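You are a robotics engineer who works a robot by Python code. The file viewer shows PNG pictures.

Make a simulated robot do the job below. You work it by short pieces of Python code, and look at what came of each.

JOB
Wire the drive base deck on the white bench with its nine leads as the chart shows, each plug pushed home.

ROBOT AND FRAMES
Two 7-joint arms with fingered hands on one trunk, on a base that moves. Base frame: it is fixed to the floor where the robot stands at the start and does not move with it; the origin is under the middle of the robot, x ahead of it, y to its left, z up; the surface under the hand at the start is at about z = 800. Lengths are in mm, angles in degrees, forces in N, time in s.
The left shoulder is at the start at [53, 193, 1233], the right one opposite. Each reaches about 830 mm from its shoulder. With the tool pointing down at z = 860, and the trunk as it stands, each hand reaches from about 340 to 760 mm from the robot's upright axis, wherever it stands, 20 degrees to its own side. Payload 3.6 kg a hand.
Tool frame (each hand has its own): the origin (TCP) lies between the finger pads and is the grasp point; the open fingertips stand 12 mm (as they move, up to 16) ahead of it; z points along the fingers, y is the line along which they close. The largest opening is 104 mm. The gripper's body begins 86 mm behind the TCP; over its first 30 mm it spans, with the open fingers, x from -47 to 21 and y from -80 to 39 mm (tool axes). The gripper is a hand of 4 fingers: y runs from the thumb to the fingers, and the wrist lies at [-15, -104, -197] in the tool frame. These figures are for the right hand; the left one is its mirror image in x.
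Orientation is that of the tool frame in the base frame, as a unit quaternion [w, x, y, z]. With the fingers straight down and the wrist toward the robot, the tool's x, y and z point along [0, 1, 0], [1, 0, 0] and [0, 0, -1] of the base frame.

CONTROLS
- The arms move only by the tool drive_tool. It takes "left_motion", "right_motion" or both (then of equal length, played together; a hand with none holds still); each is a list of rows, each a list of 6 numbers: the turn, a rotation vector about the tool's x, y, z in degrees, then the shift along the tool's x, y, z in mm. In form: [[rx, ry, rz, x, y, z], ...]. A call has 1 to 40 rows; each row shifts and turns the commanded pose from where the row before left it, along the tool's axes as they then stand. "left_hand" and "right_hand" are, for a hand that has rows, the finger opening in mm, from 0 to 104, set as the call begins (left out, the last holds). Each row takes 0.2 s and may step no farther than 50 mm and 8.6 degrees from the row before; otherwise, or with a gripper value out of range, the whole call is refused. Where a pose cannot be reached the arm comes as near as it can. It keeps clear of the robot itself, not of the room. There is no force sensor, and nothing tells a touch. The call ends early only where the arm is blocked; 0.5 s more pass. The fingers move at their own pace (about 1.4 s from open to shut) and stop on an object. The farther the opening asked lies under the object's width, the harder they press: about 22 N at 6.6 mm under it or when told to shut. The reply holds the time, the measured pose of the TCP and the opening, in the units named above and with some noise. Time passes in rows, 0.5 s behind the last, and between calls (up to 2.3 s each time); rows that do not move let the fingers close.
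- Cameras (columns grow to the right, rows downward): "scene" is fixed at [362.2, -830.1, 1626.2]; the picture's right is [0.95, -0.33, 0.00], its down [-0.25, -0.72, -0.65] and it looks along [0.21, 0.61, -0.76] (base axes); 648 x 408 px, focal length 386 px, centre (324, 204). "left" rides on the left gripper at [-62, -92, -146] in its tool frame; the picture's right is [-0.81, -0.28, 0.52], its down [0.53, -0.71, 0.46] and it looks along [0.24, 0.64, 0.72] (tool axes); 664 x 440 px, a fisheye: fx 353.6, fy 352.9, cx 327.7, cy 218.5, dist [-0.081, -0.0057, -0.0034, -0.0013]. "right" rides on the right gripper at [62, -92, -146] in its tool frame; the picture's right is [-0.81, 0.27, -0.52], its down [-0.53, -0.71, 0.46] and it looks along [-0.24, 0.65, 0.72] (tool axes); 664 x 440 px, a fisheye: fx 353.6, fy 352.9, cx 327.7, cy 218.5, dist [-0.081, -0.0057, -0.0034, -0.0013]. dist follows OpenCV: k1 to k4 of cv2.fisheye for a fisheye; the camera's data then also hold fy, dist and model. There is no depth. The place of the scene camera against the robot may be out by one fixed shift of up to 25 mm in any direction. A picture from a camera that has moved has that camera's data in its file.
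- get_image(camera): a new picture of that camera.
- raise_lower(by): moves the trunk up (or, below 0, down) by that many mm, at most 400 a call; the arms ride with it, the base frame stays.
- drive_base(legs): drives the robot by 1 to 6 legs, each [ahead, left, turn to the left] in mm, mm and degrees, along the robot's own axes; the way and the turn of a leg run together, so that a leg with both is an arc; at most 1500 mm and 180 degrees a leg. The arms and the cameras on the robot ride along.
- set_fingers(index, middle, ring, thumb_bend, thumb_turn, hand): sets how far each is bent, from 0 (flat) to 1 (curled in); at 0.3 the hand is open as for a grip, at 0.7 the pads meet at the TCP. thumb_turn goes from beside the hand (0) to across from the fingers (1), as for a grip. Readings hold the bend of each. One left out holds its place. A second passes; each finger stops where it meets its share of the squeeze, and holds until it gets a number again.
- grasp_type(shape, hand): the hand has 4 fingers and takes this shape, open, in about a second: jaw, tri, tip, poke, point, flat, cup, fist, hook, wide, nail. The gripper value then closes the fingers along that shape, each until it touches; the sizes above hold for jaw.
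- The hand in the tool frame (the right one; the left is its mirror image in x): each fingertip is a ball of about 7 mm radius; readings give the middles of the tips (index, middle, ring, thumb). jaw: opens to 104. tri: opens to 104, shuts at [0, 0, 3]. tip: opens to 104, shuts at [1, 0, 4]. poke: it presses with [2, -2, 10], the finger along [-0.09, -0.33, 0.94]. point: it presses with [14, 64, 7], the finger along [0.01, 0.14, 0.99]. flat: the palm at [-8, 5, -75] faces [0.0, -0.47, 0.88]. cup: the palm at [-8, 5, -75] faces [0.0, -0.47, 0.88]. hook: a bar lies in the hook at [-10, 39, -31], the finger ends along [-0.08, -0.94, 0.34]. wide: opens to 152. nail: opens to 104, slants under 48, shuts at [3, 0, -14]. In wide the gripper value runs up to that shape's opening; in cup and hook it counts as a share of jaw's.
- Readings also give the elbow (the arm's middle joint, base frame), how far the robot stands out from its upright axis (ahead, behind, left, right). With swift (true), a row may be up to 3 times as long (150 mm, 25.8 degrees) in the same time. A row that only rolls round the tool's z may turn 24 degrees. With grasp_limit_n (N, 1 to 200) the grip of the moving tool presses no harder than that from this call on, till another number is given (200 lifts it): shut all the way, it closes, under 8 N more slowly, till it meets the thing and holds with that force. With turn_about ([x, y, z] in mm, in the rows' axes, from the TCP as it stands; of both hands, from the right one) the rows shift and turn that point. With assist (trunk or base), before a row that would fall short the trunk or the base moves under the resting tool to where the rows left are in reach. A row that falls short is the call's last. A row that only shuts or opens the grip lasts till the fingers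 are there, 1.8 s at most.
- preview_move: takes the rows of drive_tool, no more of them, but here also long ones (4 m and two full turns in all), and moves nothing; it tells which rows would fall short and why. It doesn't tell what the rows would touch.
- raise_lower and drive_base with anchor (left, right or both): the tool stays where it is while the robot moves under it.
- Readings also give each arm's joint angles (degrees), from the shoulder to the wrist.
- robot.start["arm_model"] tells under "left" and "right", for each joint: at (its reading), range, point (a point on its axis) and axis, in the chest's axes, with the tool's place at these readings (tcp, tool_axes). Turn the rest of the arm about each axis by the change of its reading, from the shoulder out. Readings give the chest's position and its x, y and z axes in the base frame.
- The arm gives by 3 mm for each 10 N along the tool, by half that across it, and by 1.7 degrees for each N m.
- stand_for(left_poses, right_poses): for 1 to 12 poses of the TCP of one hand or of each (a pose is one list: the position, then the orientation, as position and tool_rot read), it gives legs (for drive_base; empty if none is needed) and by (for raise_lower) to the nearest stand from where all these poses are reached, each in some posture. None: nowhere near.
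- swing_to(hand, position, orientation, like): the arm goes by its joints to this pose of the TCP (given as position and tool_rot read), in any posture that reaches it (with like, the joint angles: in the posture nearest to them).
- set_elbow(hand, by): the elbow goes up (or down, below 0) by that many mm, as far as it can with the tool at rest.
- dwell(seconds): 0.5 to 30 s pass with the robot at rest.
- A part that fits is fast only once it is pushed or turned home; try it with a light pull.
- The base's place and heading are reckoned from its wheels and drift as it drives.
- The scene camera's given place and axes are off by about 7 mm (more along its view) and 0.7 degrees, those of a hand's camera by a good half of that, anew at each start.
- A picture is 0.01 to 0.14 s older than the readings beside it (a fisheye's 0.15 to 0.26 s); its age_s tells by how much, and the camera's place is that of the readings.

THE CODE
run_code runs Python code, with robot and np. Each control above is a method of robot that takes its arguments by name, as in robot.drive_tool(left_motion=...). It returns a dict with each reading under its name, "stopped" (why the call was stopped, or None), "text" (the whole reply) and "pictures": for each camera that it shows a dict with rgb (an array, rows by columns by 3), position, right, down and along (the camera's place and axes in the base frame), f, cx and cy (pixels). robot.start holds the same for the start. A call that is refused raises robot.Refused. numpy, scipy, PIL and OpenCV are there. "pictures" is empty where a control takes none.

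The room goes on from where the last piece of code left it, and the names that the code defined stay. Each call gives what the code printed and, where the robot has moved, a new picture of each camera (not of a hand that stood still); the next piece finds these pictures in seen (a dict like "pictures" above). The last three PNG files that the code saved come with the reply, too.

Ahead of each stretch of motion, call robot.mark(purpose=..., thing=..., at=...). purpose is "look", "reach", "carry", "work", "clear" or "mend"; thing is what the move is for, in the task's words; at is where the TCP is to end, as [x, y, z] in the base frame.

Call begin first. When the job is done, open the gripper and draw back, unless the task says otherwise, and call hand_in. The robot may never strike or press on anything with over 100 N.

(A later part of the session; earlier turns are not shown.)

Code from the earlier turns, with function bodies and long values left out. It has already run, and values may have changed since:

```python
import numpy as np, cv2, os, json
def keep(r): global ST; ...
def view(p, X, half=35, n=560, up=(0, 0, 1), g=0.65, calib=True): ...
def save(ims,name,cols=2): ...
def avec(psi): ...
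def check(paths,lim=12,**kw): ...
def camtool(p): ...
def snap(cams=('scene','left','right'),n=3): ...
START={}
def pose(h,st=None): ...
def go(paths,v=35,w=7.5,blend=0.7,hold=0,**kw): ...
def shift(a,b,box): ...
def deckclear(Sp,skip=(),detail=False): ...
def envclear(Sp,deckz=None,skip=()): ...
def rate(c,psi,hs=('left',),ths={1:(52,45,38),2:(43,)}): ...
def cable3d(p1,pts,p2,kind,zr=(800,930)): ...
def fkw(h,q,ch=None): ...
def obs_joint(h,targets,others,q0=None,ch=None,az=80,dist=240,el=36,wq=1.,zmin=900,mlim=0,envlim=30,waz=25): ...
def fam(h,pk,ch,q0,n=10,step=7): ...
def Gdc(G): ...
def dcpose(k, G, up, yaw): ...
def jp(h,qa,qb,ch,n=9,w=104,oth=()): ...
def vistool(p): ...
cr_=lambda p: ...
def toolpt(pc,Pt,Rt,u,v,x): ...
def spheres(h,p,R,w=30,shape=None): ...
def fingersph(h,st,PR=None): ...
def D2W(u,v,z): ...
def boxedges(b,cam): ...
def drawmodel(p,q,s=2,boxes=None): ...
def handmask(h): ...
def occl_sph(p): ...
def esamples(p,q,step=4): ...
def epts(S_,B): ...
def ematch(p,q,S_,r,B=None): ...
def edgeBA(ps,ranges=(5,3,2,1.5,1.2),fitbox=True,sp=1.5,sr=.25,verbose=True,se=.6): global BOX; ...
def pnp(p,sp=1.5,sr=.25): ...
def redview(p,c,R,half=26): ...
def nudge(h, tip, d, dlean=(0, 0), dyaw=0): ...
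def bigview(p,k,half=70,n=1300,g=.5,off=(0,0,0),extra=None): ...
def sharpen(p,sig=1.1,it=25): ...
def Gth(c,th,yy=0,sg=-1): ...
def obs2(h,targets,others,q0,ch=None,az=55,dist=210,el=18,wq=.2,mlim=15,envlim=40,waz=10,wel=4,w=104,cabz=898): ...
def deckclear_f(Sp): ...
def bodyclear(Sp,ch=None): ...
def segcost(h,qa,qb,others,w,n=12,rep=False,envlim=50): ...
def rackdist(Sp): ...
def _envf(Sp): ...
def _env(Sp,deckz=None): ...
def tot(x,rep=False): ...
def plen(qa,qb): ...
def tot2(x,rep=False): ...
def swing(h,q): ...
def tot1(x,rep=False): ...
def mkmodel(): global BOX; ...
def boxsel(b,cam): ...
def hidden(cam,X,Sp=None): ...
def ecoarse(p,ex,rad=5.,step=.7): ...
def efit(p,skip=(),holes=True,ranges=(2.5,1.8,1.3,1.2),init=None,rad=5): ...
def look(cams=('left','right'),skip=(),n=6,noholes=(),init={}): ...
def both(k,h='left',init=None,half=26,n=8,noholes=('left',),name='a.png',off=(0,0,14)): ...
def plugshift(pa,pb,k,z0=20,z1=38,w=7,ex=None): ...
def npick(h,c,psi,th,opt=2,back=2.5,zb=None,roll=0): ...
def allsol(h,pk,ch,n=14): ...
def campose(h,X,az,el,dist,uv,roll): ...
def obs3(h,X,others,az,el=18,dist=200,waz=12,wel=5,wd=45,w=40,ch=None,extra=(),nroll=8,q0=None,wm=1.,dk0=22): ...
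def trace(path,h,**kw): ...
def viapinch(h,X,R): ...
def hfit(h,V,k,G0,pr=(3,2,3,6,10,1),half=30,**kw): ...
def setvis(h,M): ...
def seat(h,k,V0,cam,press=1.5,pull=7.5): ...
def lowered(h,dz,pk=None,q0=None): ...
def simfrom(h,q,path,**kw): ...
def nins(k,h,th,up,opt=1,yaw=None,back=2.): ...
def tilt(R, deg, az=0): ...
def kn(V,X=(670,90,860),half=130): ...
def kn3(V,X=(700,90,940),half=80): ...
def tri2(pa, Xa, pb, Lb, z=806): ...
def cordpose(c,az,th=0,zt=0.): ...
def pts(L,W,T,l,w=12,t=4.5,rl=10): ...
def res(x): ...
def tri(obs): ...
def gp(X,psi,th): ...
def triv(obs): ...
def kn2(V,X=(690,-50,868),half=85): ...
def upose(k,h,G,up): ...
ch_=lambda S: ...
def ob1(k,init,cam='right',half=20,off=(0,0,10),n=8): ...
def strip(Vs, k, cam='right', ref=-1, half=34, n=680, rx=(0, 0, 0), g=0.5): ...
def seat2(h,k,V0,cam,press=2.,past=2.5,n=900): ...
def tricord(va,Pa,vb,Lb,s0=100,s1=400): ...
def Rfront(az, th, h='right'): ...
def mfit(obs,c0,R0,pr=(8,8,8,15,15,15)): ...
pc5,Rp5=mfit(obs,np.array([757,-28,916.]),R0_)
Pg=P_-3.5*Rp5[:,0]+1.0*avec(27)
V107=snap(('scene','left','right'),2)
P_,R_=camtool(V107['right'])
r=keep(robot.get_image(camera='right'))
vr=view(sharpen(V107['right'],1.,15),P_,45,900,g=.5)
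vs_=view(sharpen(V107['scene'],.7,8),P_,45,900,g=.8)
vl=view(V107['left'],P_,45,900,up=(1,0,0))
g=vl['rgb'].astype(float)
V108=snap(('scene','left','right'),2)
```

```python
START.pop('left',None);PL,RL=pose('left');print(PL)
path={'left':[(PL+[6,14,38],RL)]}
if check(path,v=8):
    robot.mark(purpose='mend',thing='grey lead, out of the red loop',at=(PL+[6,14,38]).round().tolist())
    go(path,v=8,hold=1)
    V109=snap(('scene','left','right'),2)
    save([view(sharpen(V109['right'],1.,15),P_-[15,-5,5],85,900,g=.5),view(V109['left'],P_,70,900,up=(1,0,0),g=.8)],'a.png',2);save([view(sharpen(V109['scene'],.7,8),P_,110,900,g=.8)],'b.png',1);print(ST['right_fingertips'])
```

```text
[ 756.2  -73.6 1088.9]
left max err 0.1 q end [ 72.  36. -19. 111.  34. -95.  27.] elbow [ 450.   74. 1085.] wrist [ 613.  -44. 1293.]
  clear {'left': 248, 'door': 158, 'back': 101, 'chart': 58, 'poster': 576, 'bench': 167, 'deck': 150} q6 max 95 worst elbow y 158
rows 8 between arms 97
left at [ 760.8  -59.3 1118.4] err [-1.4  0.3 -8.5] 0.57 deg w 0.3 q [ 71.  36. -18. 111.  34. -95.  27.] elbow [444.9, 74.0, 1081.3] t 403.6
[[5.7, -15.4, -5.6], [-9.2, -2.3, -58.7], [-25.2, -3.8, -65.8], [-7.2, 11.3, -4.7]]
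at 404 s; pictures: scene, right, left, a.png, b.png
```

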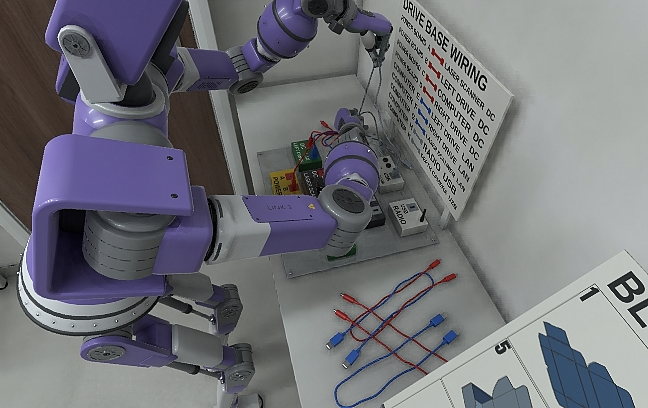

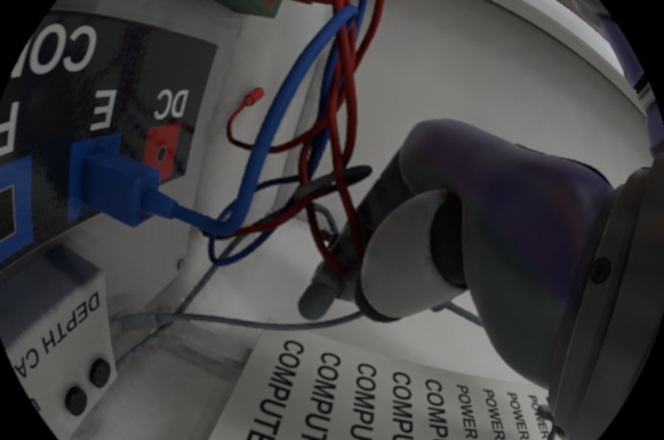

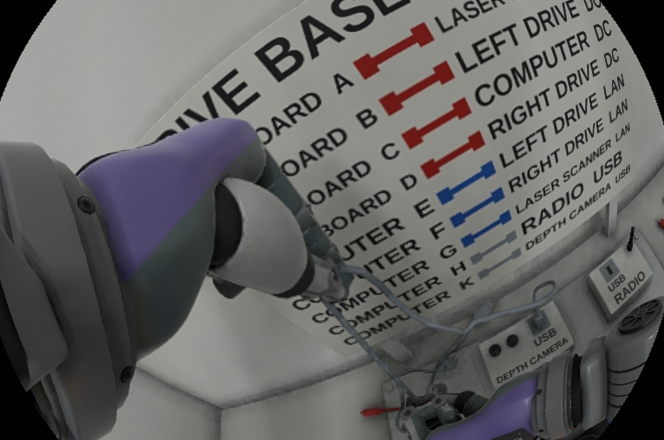

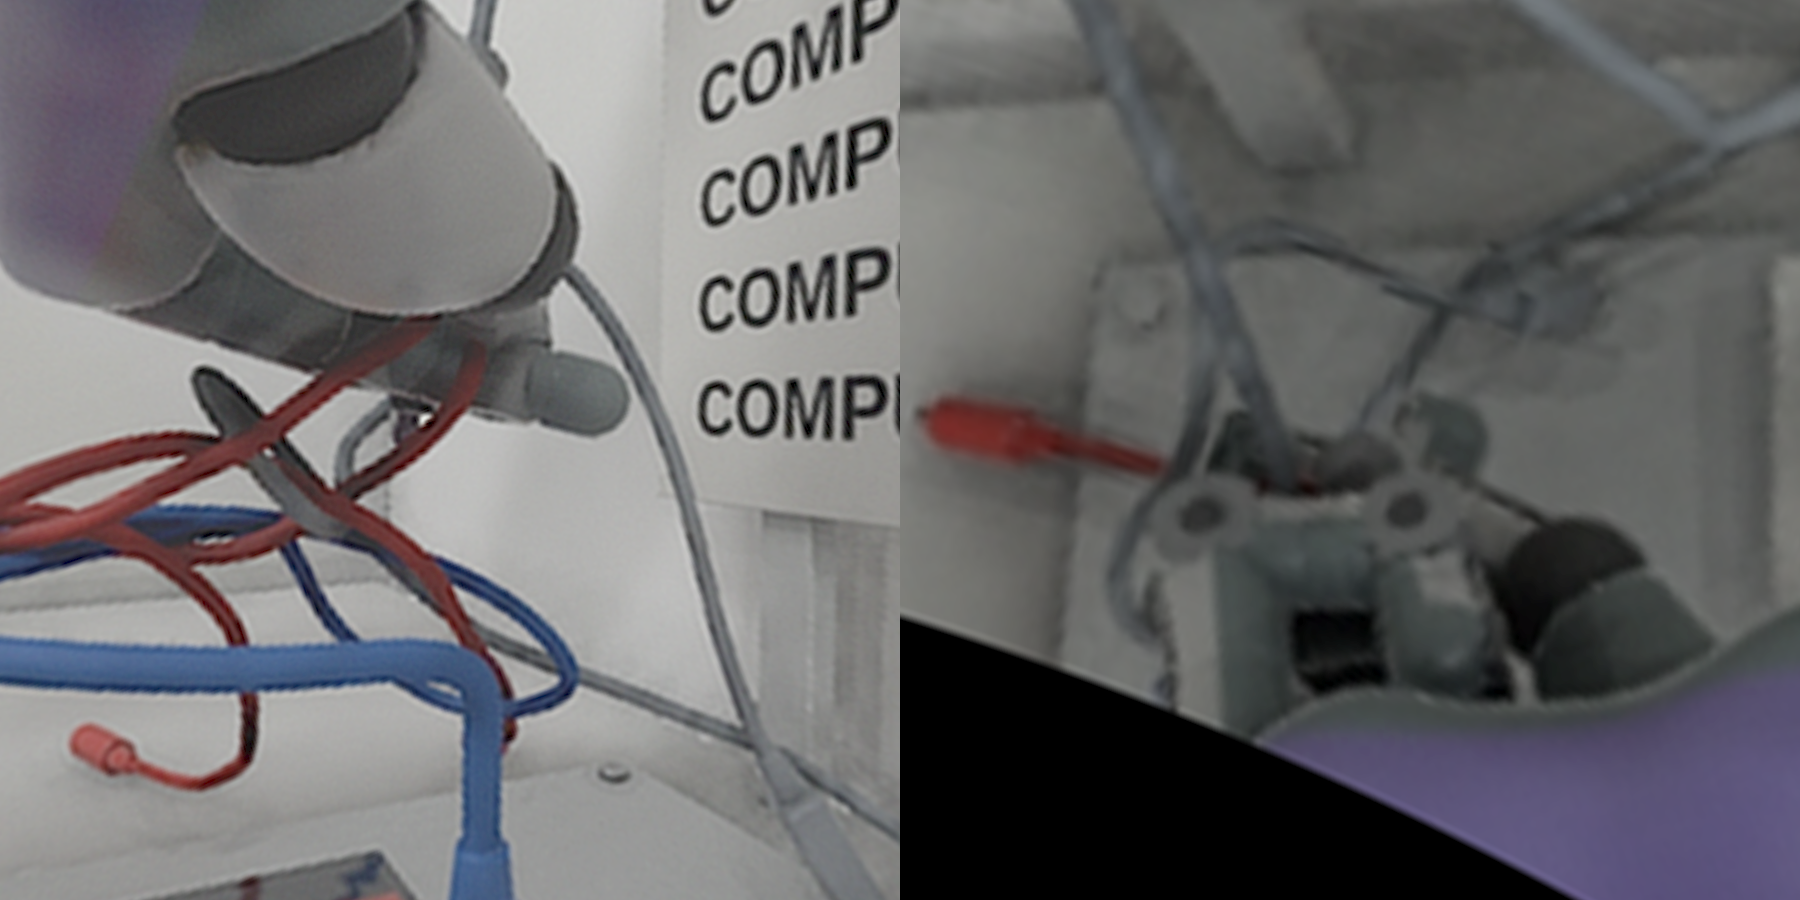

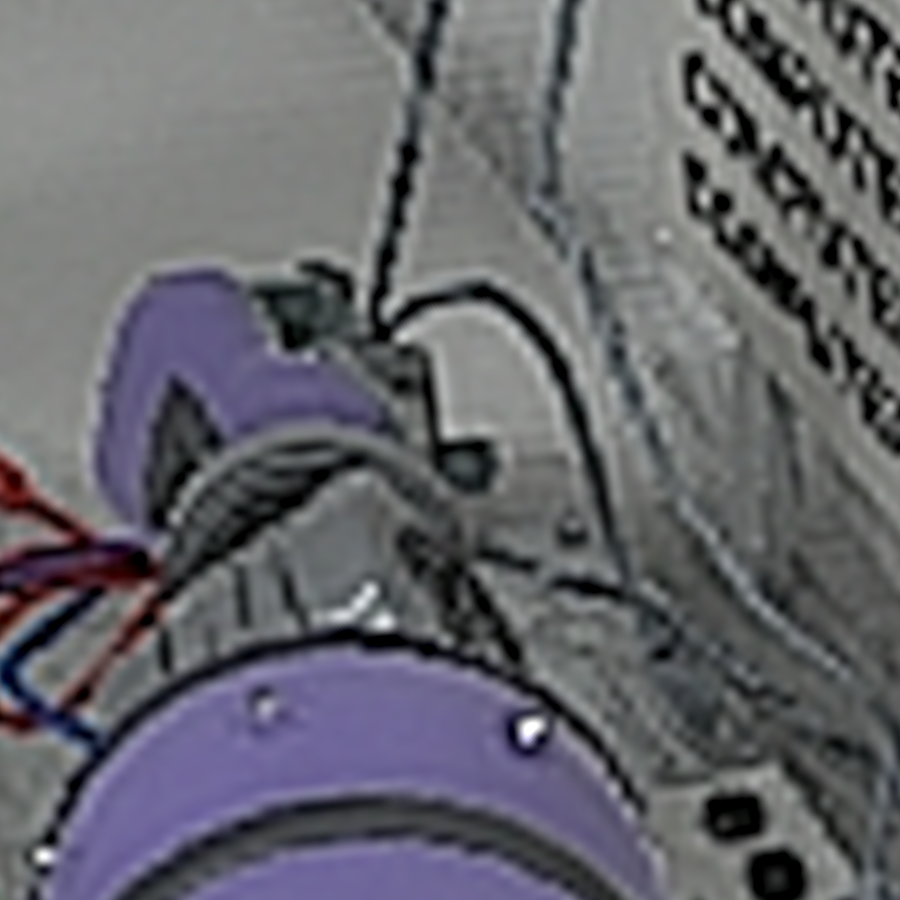

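```python
robot.mark(purpose='mend',thing='grey USB plug, free it from the crossed fingers',at=PL.round().tolist())
go({'left':[(PL+[0,6,2],RL)]},v=14)
r=keep(robot.drive_tool(right_motion=[[0]*6]*4,right_hand=34));print(ST['right_gripper_width'],ST['right_fingertips'],ST['right_position'])
V110=snap(('scene','left','right'),2);P_,R_=camtool(V110['right'])
save([view(sharpen(V110['right'],1.,15),P_-[10,-5,0],60,900,g=.5),view(V110['left'],P_,60,900,up=(1,0,0),g=.8)],'a.png',2);save([view(sharpen(V110['scene'],.7,8),P_,90,900,g=.8)],'b.png',1)
```

```text
left at [ 754.5  -67.8 1091.8] err [-1.7 -0.2  0.9] 0.08 deg w 0.3 q [ 66.  36. -19. 114.  31. -92.  29.] elbow [433.2, 74.2, 1063.0] t 405.6
33.0 [[-1.0, 23.6, 3.3], [-9.0, -3.6, -46.9], [-25.2, -6.9, -56.1], [0.0, -25.2, 3.0]] [749.6, -31.8, 916.5]
at 408 s; pictures: scene, right, left, a.png, b.png
```

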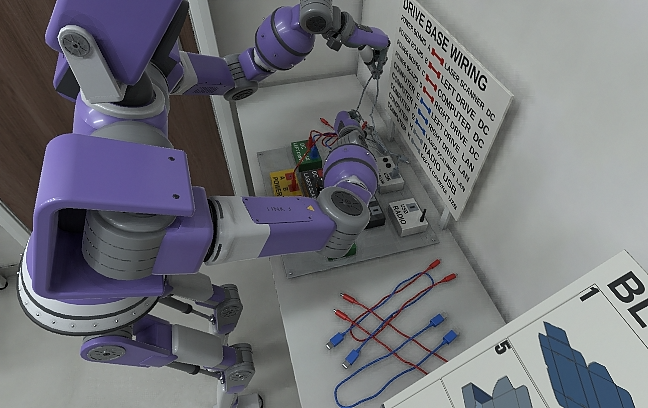

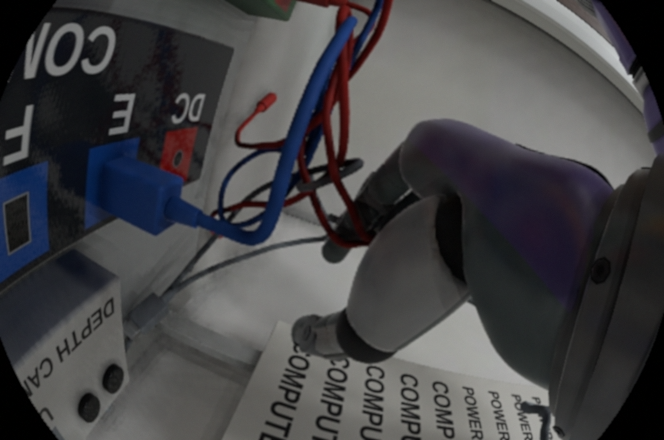

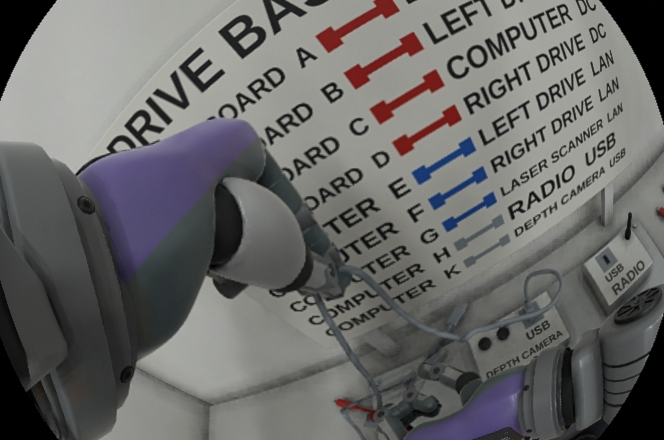

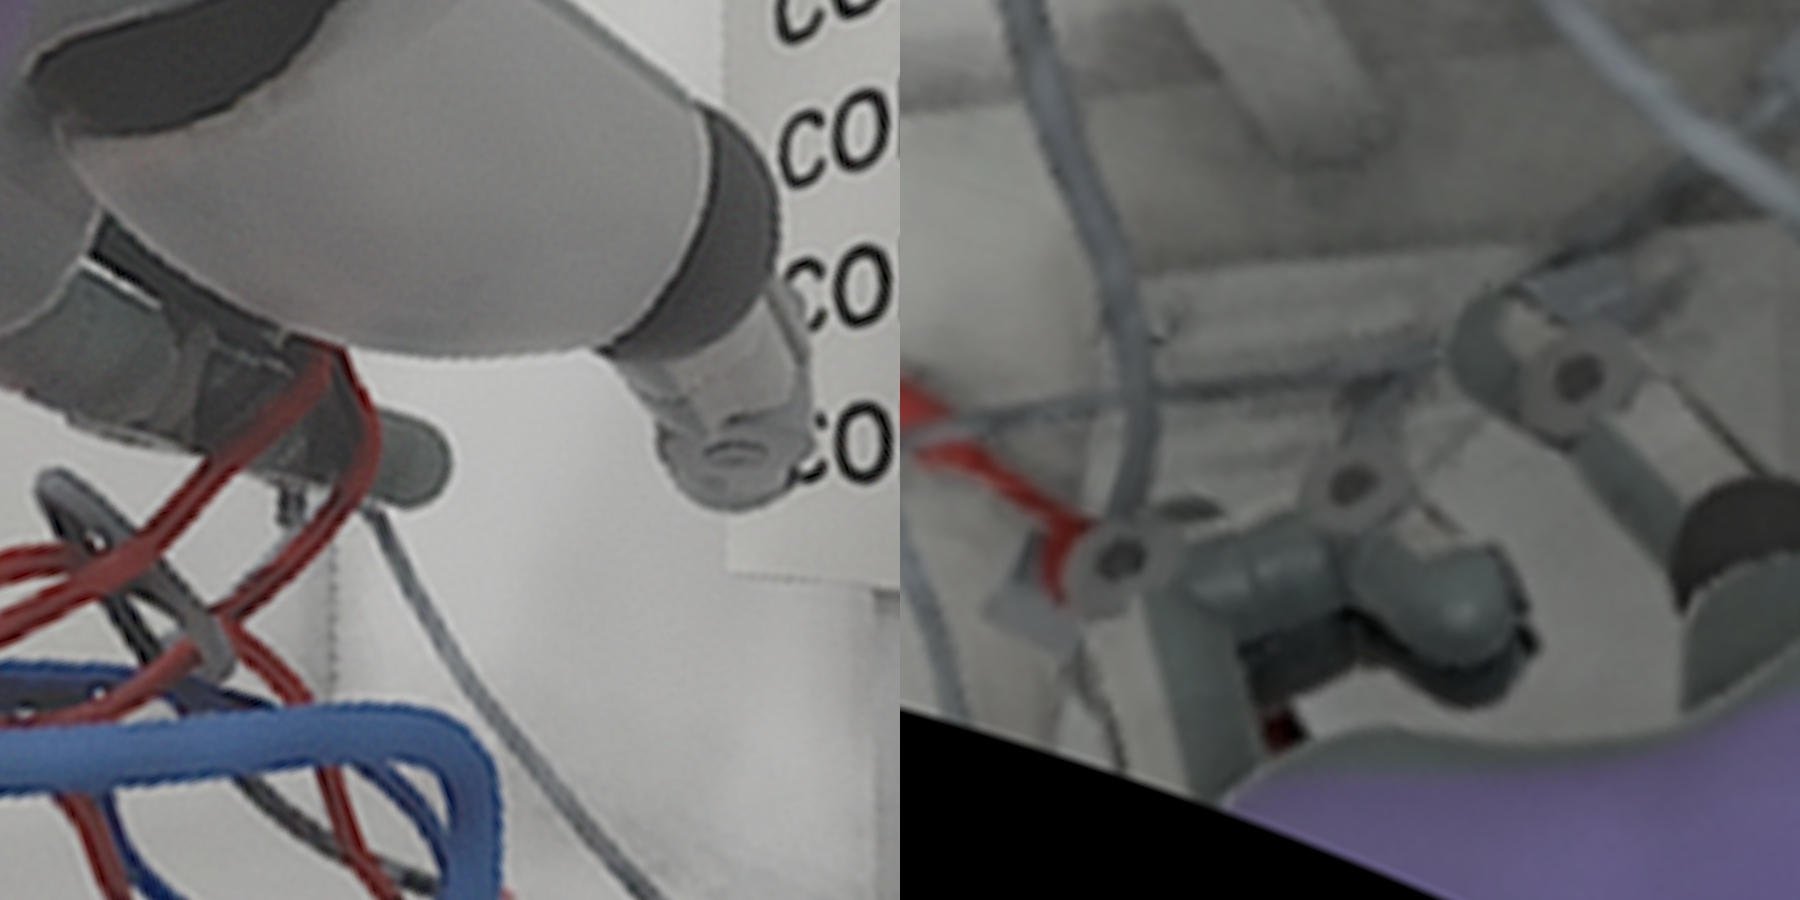

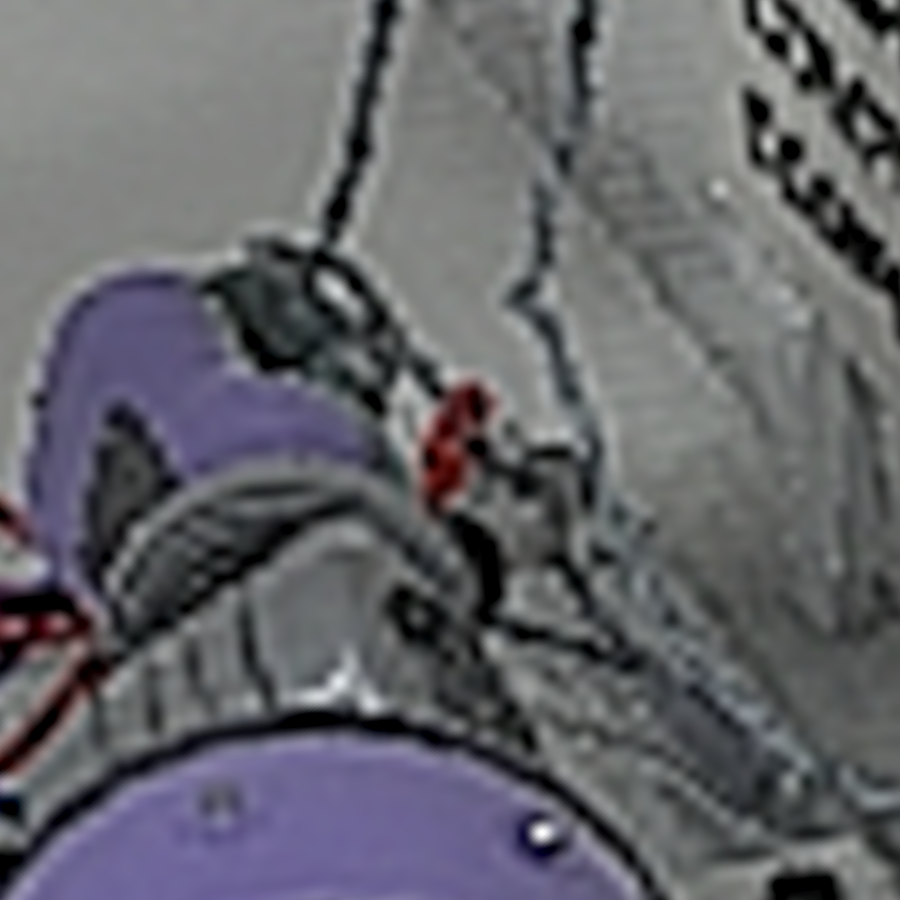

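```python
START.pop('right',None);P_,R_=pose('right');Rg=Rfront(24,26)
Pb=P_-38*avec(27)+[0,0,8]
path={'right':[(Pb,Rg)]}
if check(path,v=10):
    robot.mark(purpose='mend',thing='grey USB plug, free it from the finger',at=Pb.round().tolist())
    go(path,v=10,hold=3)
    V111=snap(('scene','left','right'),3);P_,R_=camtool(V111['right']);Xg=np.array([745,-20,915.])
    save([view(sharpen(V111['right'],1.,15),Xg,60,900,g=.5),view(V111['left'],Xg,60,900,up=(1,0,0),g=.8)],'a.png',2);save([view(sharpen(V111['scene'],.7,8),Xg,90,900,g=.8)],'b.png',1)
```

```text
right max err 0.0 q end [ 80.   4. -86.  78.  27. -18. -40.] elbow [ 500. -481. 1066.] wrist [ 602. -214. 1025.]
  clear {'left': 408, 'door': 423, 'back': 125, 'chart': 81, 'poster': 185, 'bench': 87, 'deck': 33} q6 max 18 worst elbow y -483
rows 6 between arms 99
right at [716.  -50.9 923.2] err [ 0.26 -1.85 -1.3 ] 0.33 deg w 31.9 q [ 80.   4. -86.  78.  26. -18. -40.] elbow [500.1, -483.1, 1067.0] t 409.5
at 410 s; pictures: scene, right, a.png, b.png
```

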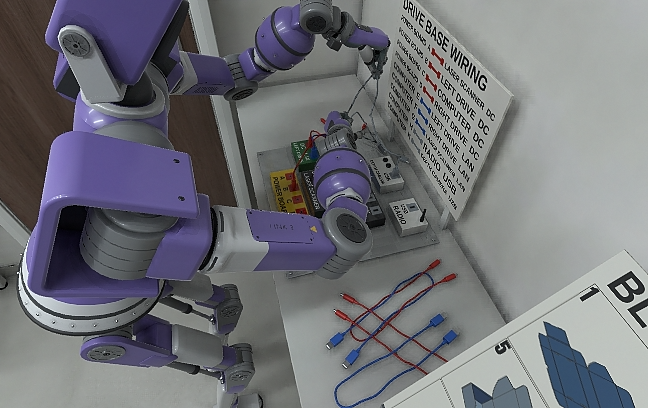

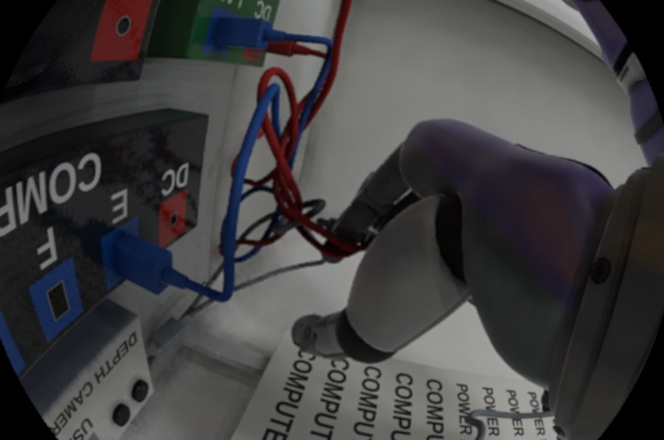

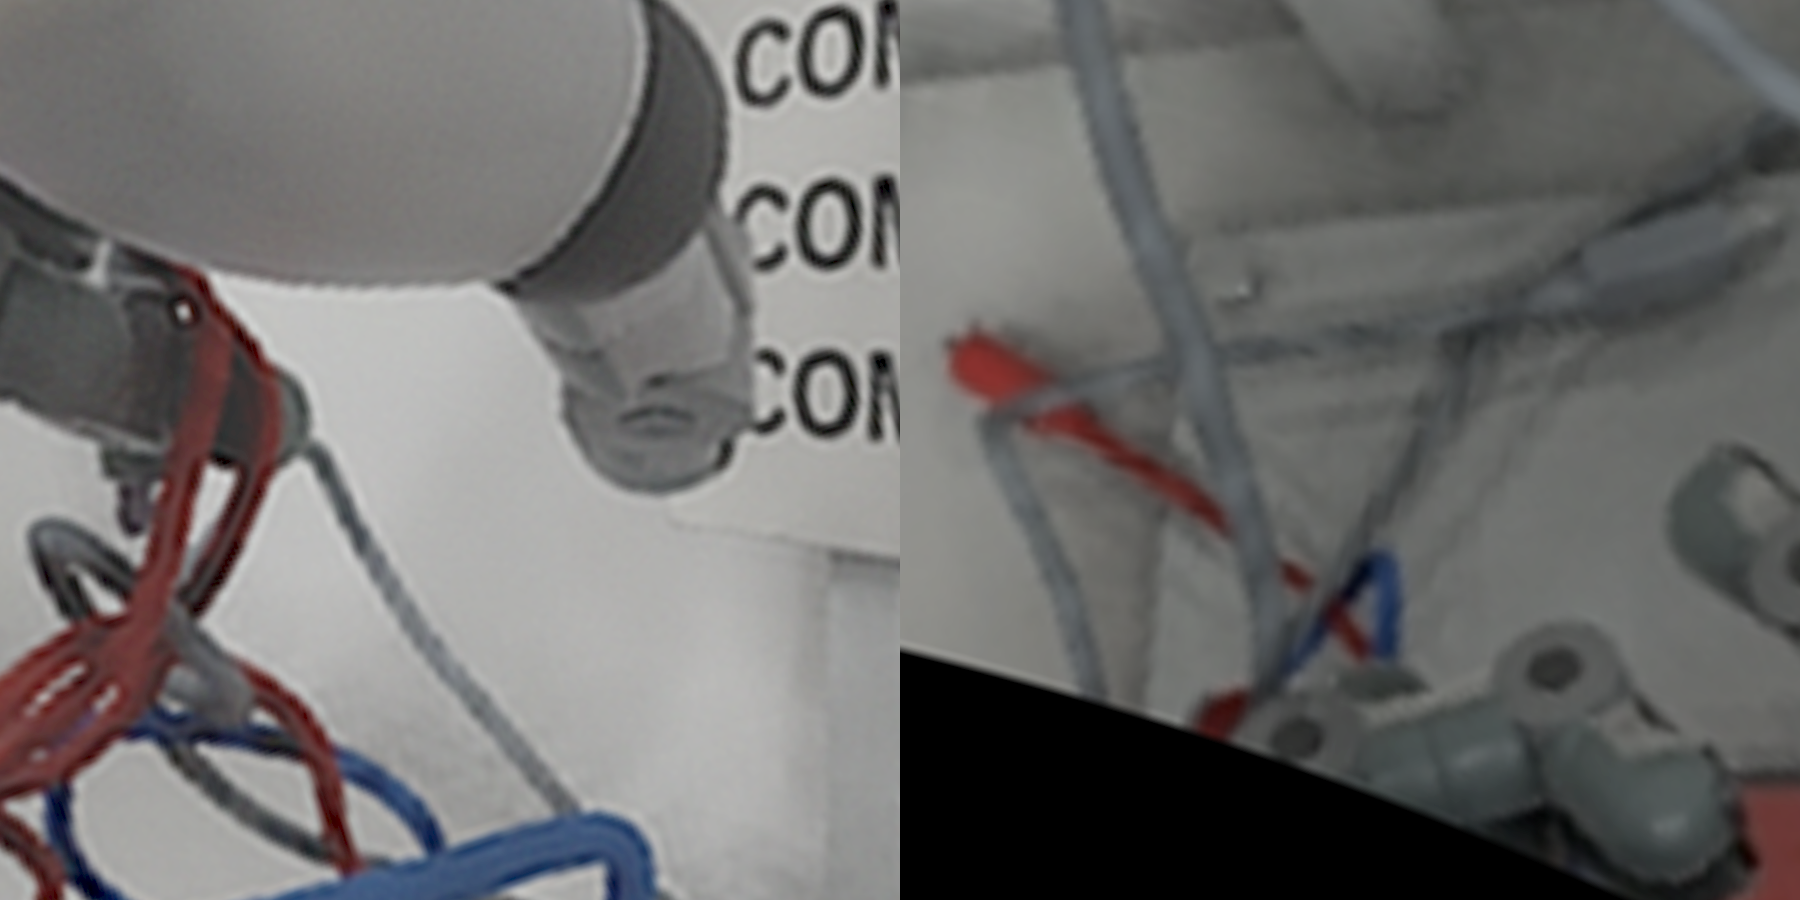

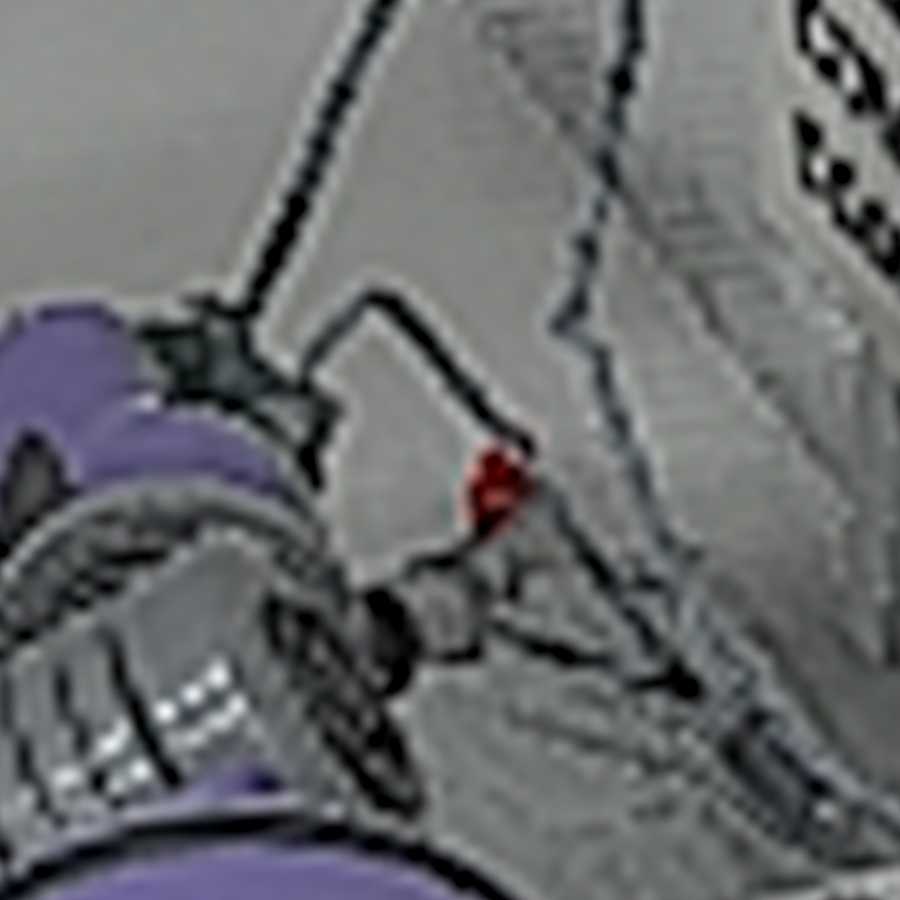

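```python
PL,RL=pose('left');P_,R_=pose('right')
path={'left':[(PL+[4,16,16],RL)],'right':[(P_+[-10,-20,-3],R_)]}
if check(path,v=6):
    go(path,v=6,hold=3)
    V112=snap(('scene','left','right'),3);P_,R_=camtool(V112['right']);Xg=np.array([735,-20,925.])
    save([view(sharpen(V112['right'],1.,15),Xg,60,900,g=.5),view(V112['left'],Xg,60,900,up=(1,0,0),g=.8)],'a.png',2);save([view(sharpen(V112['scene'],.7,8),Xg,90,900,g=.8)],'b.png',1)
```

```text
left max err 0.1 q end [ 68.  37. -18. 112.  33. -93.  27.] elbow [ 436.   80. 1074.] wrist [ 611.  -36. 1273.]
  clear {'left': 243, 'door': 154, 'back': 104, 'chart': 60, 'poster': 582, 'bench': 168, 'deck': 152} q6 max 93 worst elbow y 163
right max err 0.1 q end [ 78.   8. -85.  84.  25. -20. -39.] elbow [ 494. -504. 1058.] wrist [ 592. -234. 1021.]
  clear {'left': 427, 'door': 423, 'back': 158, 'chart': 115, 'poster': 162, 'bench': 106, 'deck': 26} q6 max 20 worst elbow y -505
rows 6 between arms 108
left at [ 758.8  -50.7 1107. ] err [-1.4  0.9  0.1] 0.13 deg w 0.3 q [ 68.  38. -17. 112.  33. -93.  27.] elbow [433.7, 80.9, 1073.4] t 412.0
right at [705.  -69.8 921.5] err [-0.74 -0.75 -0.  ] 0.43 deg w 31.5 q [ 78.   8. -85.  84.  25. -20. -39.] elbow [494.1, -504.2, 1057.5] t 412.0
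at 412 s; pictures: scene, right, left, a.png, b.png
```

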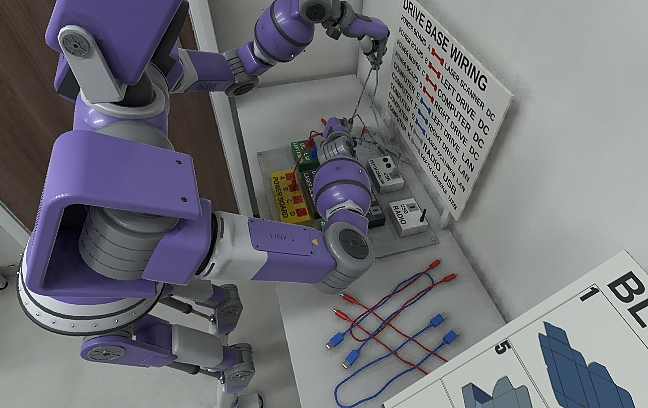

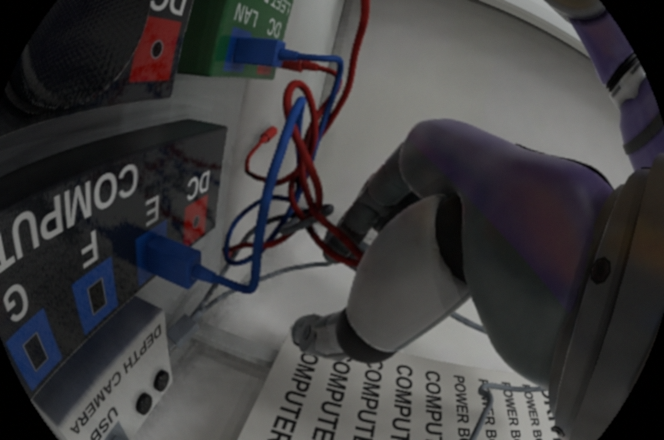

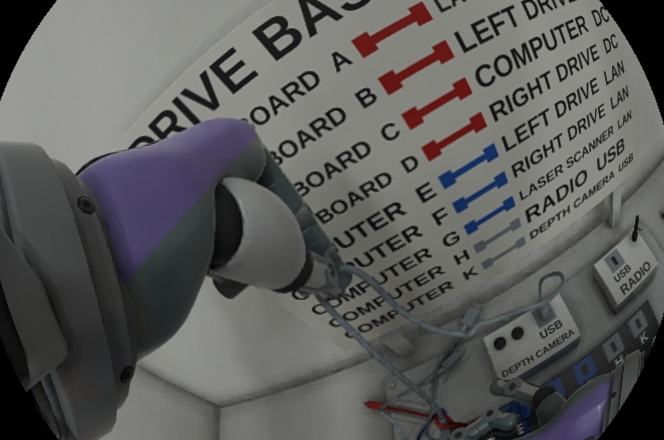

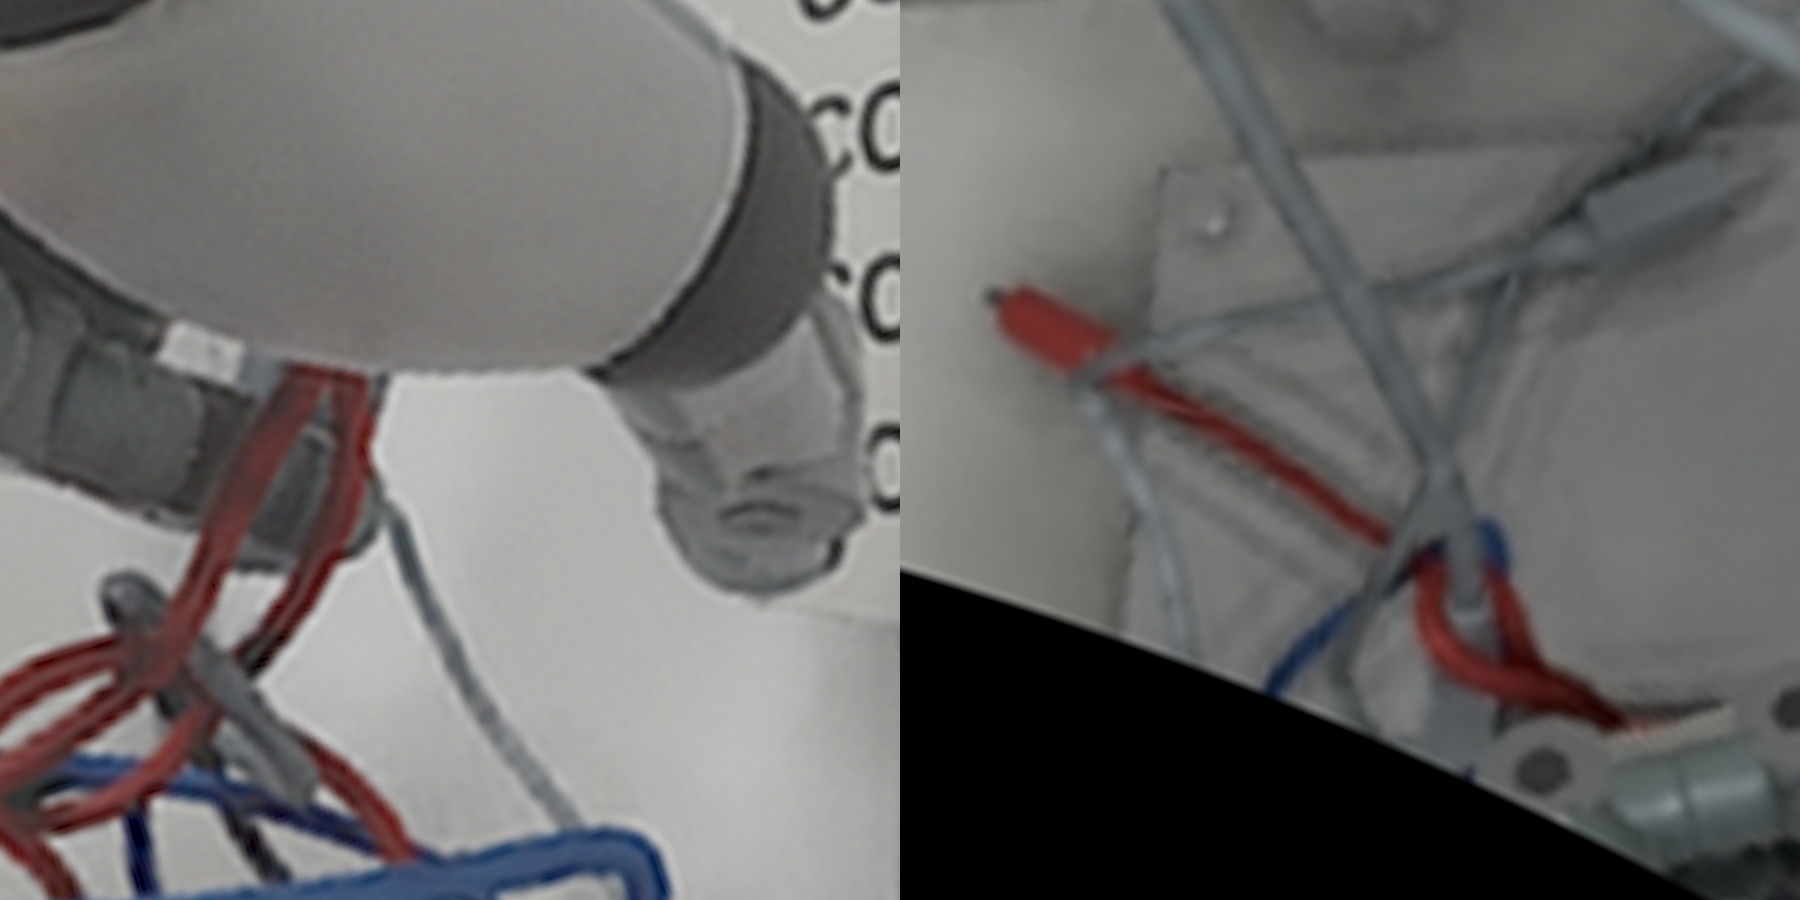

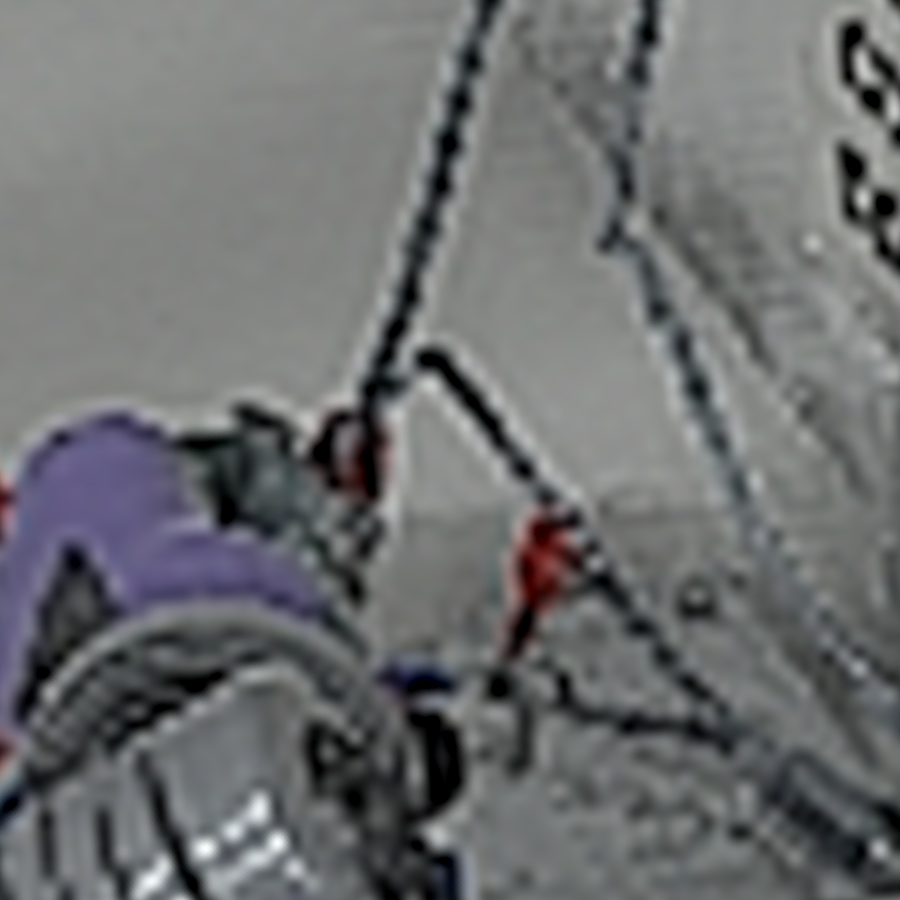

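```python
PL,RL=pose('left');P_,R_=pose('right')
path={'left':[(PL+[0,0,14],RL)],'right':[(P_+[-16,-10,-3],R_)]}
if check(path,v=6):
    go(path,v=6,hold=4)
    V113=snap(('scene','left','right'),3);P_,R_=camtool(V113['right']);Xg=np.array([735,-25,935.])
    save([view(sharpen(V113['right'],1.,15),Xg,60,900,g=.5),view(V113['left'],Xg,60,900,up=(1,0,0),g=.8)],'a.png',2);save([view(sharpen(V113['scene'],.7,8),Xg,90,900,g=.8)],'b.png',1)
```

```text
left max err 0.3 q end [ 70.  37. -18. 112.  34. -94.  27.] elbow [ 443.   79. 1081.] wrist [ 611.  -36. 1286.]
  clear {'left': 243, 'door': 154, 'back': 104, 'chart': 60, 'poster': 598, 'bench': 178, 'deck': 156} q6 max 94 worst elbow y 163
right max err 0.1 q end [ 76.  11. -84.  88.  22. -22. -39.] elbow [ 485. -517. 1047.] wrist [ 576. -244. 1018.]
  clear {'left': 447, 'door': 435, 'back': 167, 'chart': 124, 'poster': 148, 'bench': 103, 'deck': 19} q6 max 22 worst elbow y -519
rows 6 between arms 135
left at [ 758.3  -52.6 1120. ] err [-1.9 -1.  -0.9] 0.13 deg w 0.3 q [ 70.  37. -17. 112.  34. -95.  27.] elbow [443.4, 80.4, 1081.0] t 414.2
right at [691.9 -79.1 921.3] err [ 2.16 -0.05  2.8 ] 0.57 deg w 33.2 q [ 76.  10. -83.  88.  22. -22. -39.] elbow [481.0, -519.0, 1044.6] t 414.2
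at 414 s; pictures: scene, right, left, a.png, b.png
```

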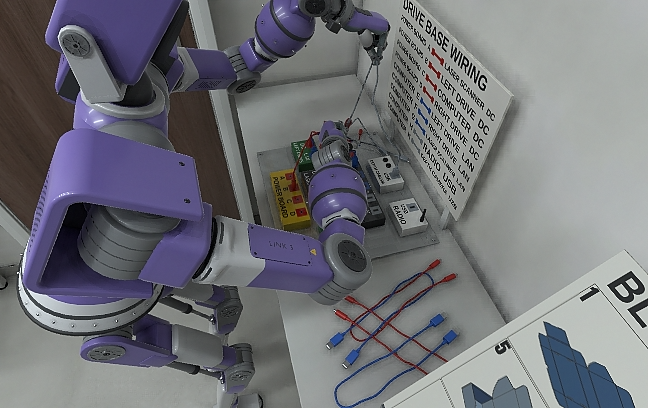

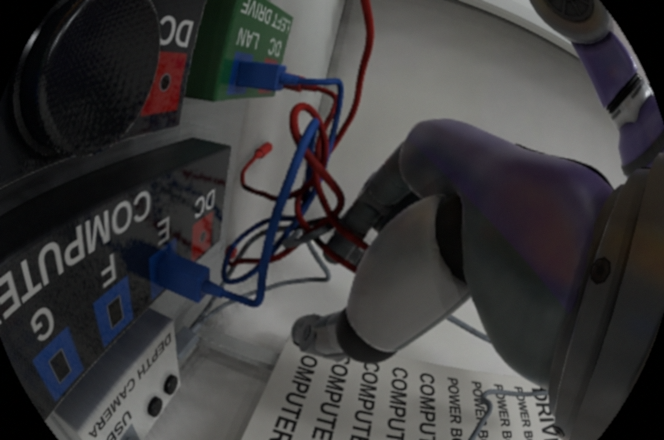

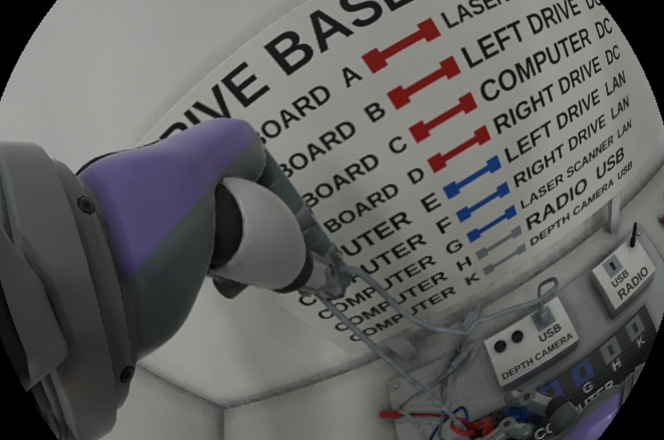

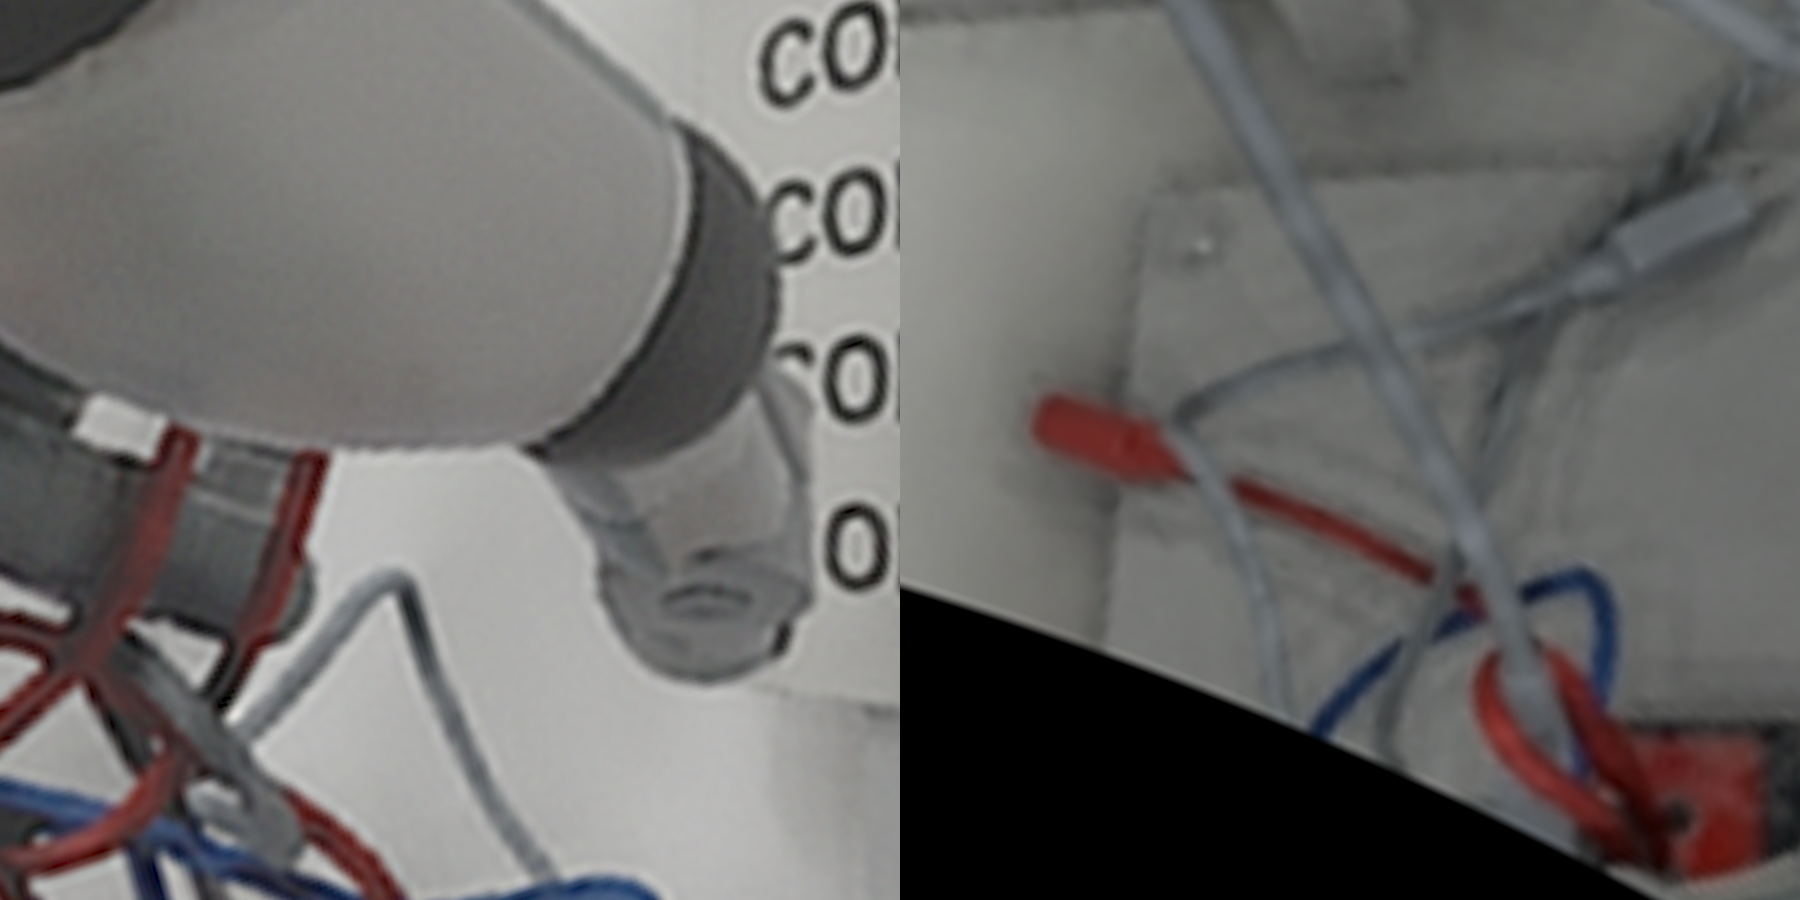

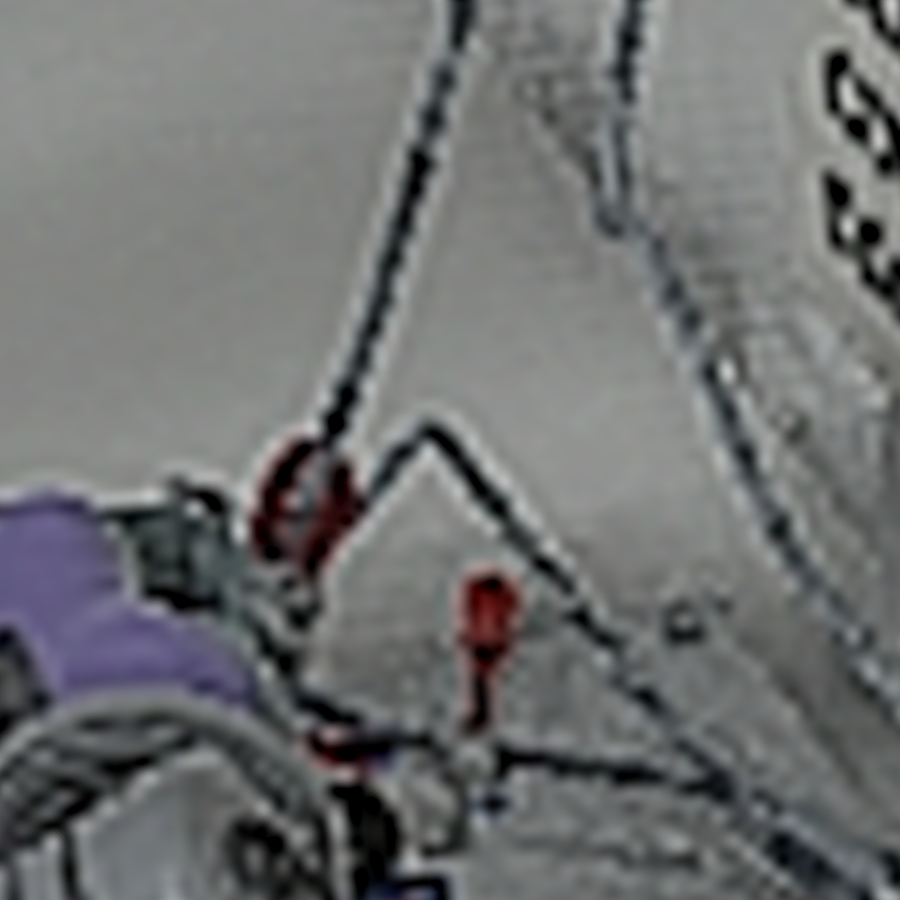

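```python
PL,RL=pose('left');P_,R_=pose('right');Rg=Rfront(22,34);C=P_+R_@[0,0,-70];Pb=C-Rg@[0,0,-70]+[-2,3,0]
path={'left':[(PL+[0,0,4],RL)],'right':[(Pb,Rg)]}
if check(path,v=6,w=4):
    go(path,v=6,w=4,hold=4)
    V114=snap(('scene','left','right'),3);P_,R_=camtool(V114['right']);Xg=np.array([725,-35,935.])
    save([view(sharpen(V114['right'],1.,15),Xg,70,900,g=.5),view(V114['left'],Xg,70,900,up=(1,0,0),g=.8)],'a.png',2);save([view(sharpen(V114['scene'],.7,8),Xg,90,900,g=.8)],'b.png',1)
```

```text
left max err 0.1 q end [ 71.  37. -18. 111.  34. -95.  27.] elbow [ 445.   79. 1083.] wrist [ 611.  -36. 1291.]
  clear {'left': 244, 'door': 157, 'back': 104, 'chart': 60, 'poster': 598, 'bench': 186, 'deck': 157} q6 max 95 worst elbow y 163
right max err 0.2 q end [ 79.   9. -86.  88.  30. -27. -37.] elbow [ 496. -511. 1062.] wrist [ 579. -235. 1033.]
  clear {'left': 457, 'door': 433, 'back': 182, 'chart': 139, 'poster': 148, 'bench': 97, 'deck': 10} q6 max 27 worst elbow y -519
rows 5 between arms 134
left at [ 757.8  -51.4 1123.7] err [-2.4  0.2 -1.2] 0.18 deg w 0.3 q [ 71.  37. -17. 112.  34. -95.  27.] elbow [446.4, 76.3, 1081.8] t 416.3
right at [685.6 -78.8 912.5] err [1.53 1.1  2.46] 0.51 deg w 31.2 q [ 79.   9. -85.  88.  30. -27. -37.] elbow [495.9, -509.5, 1061.1] t 416.3
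at 416 s; pictures: scene, right, left, a.png, b.png
```

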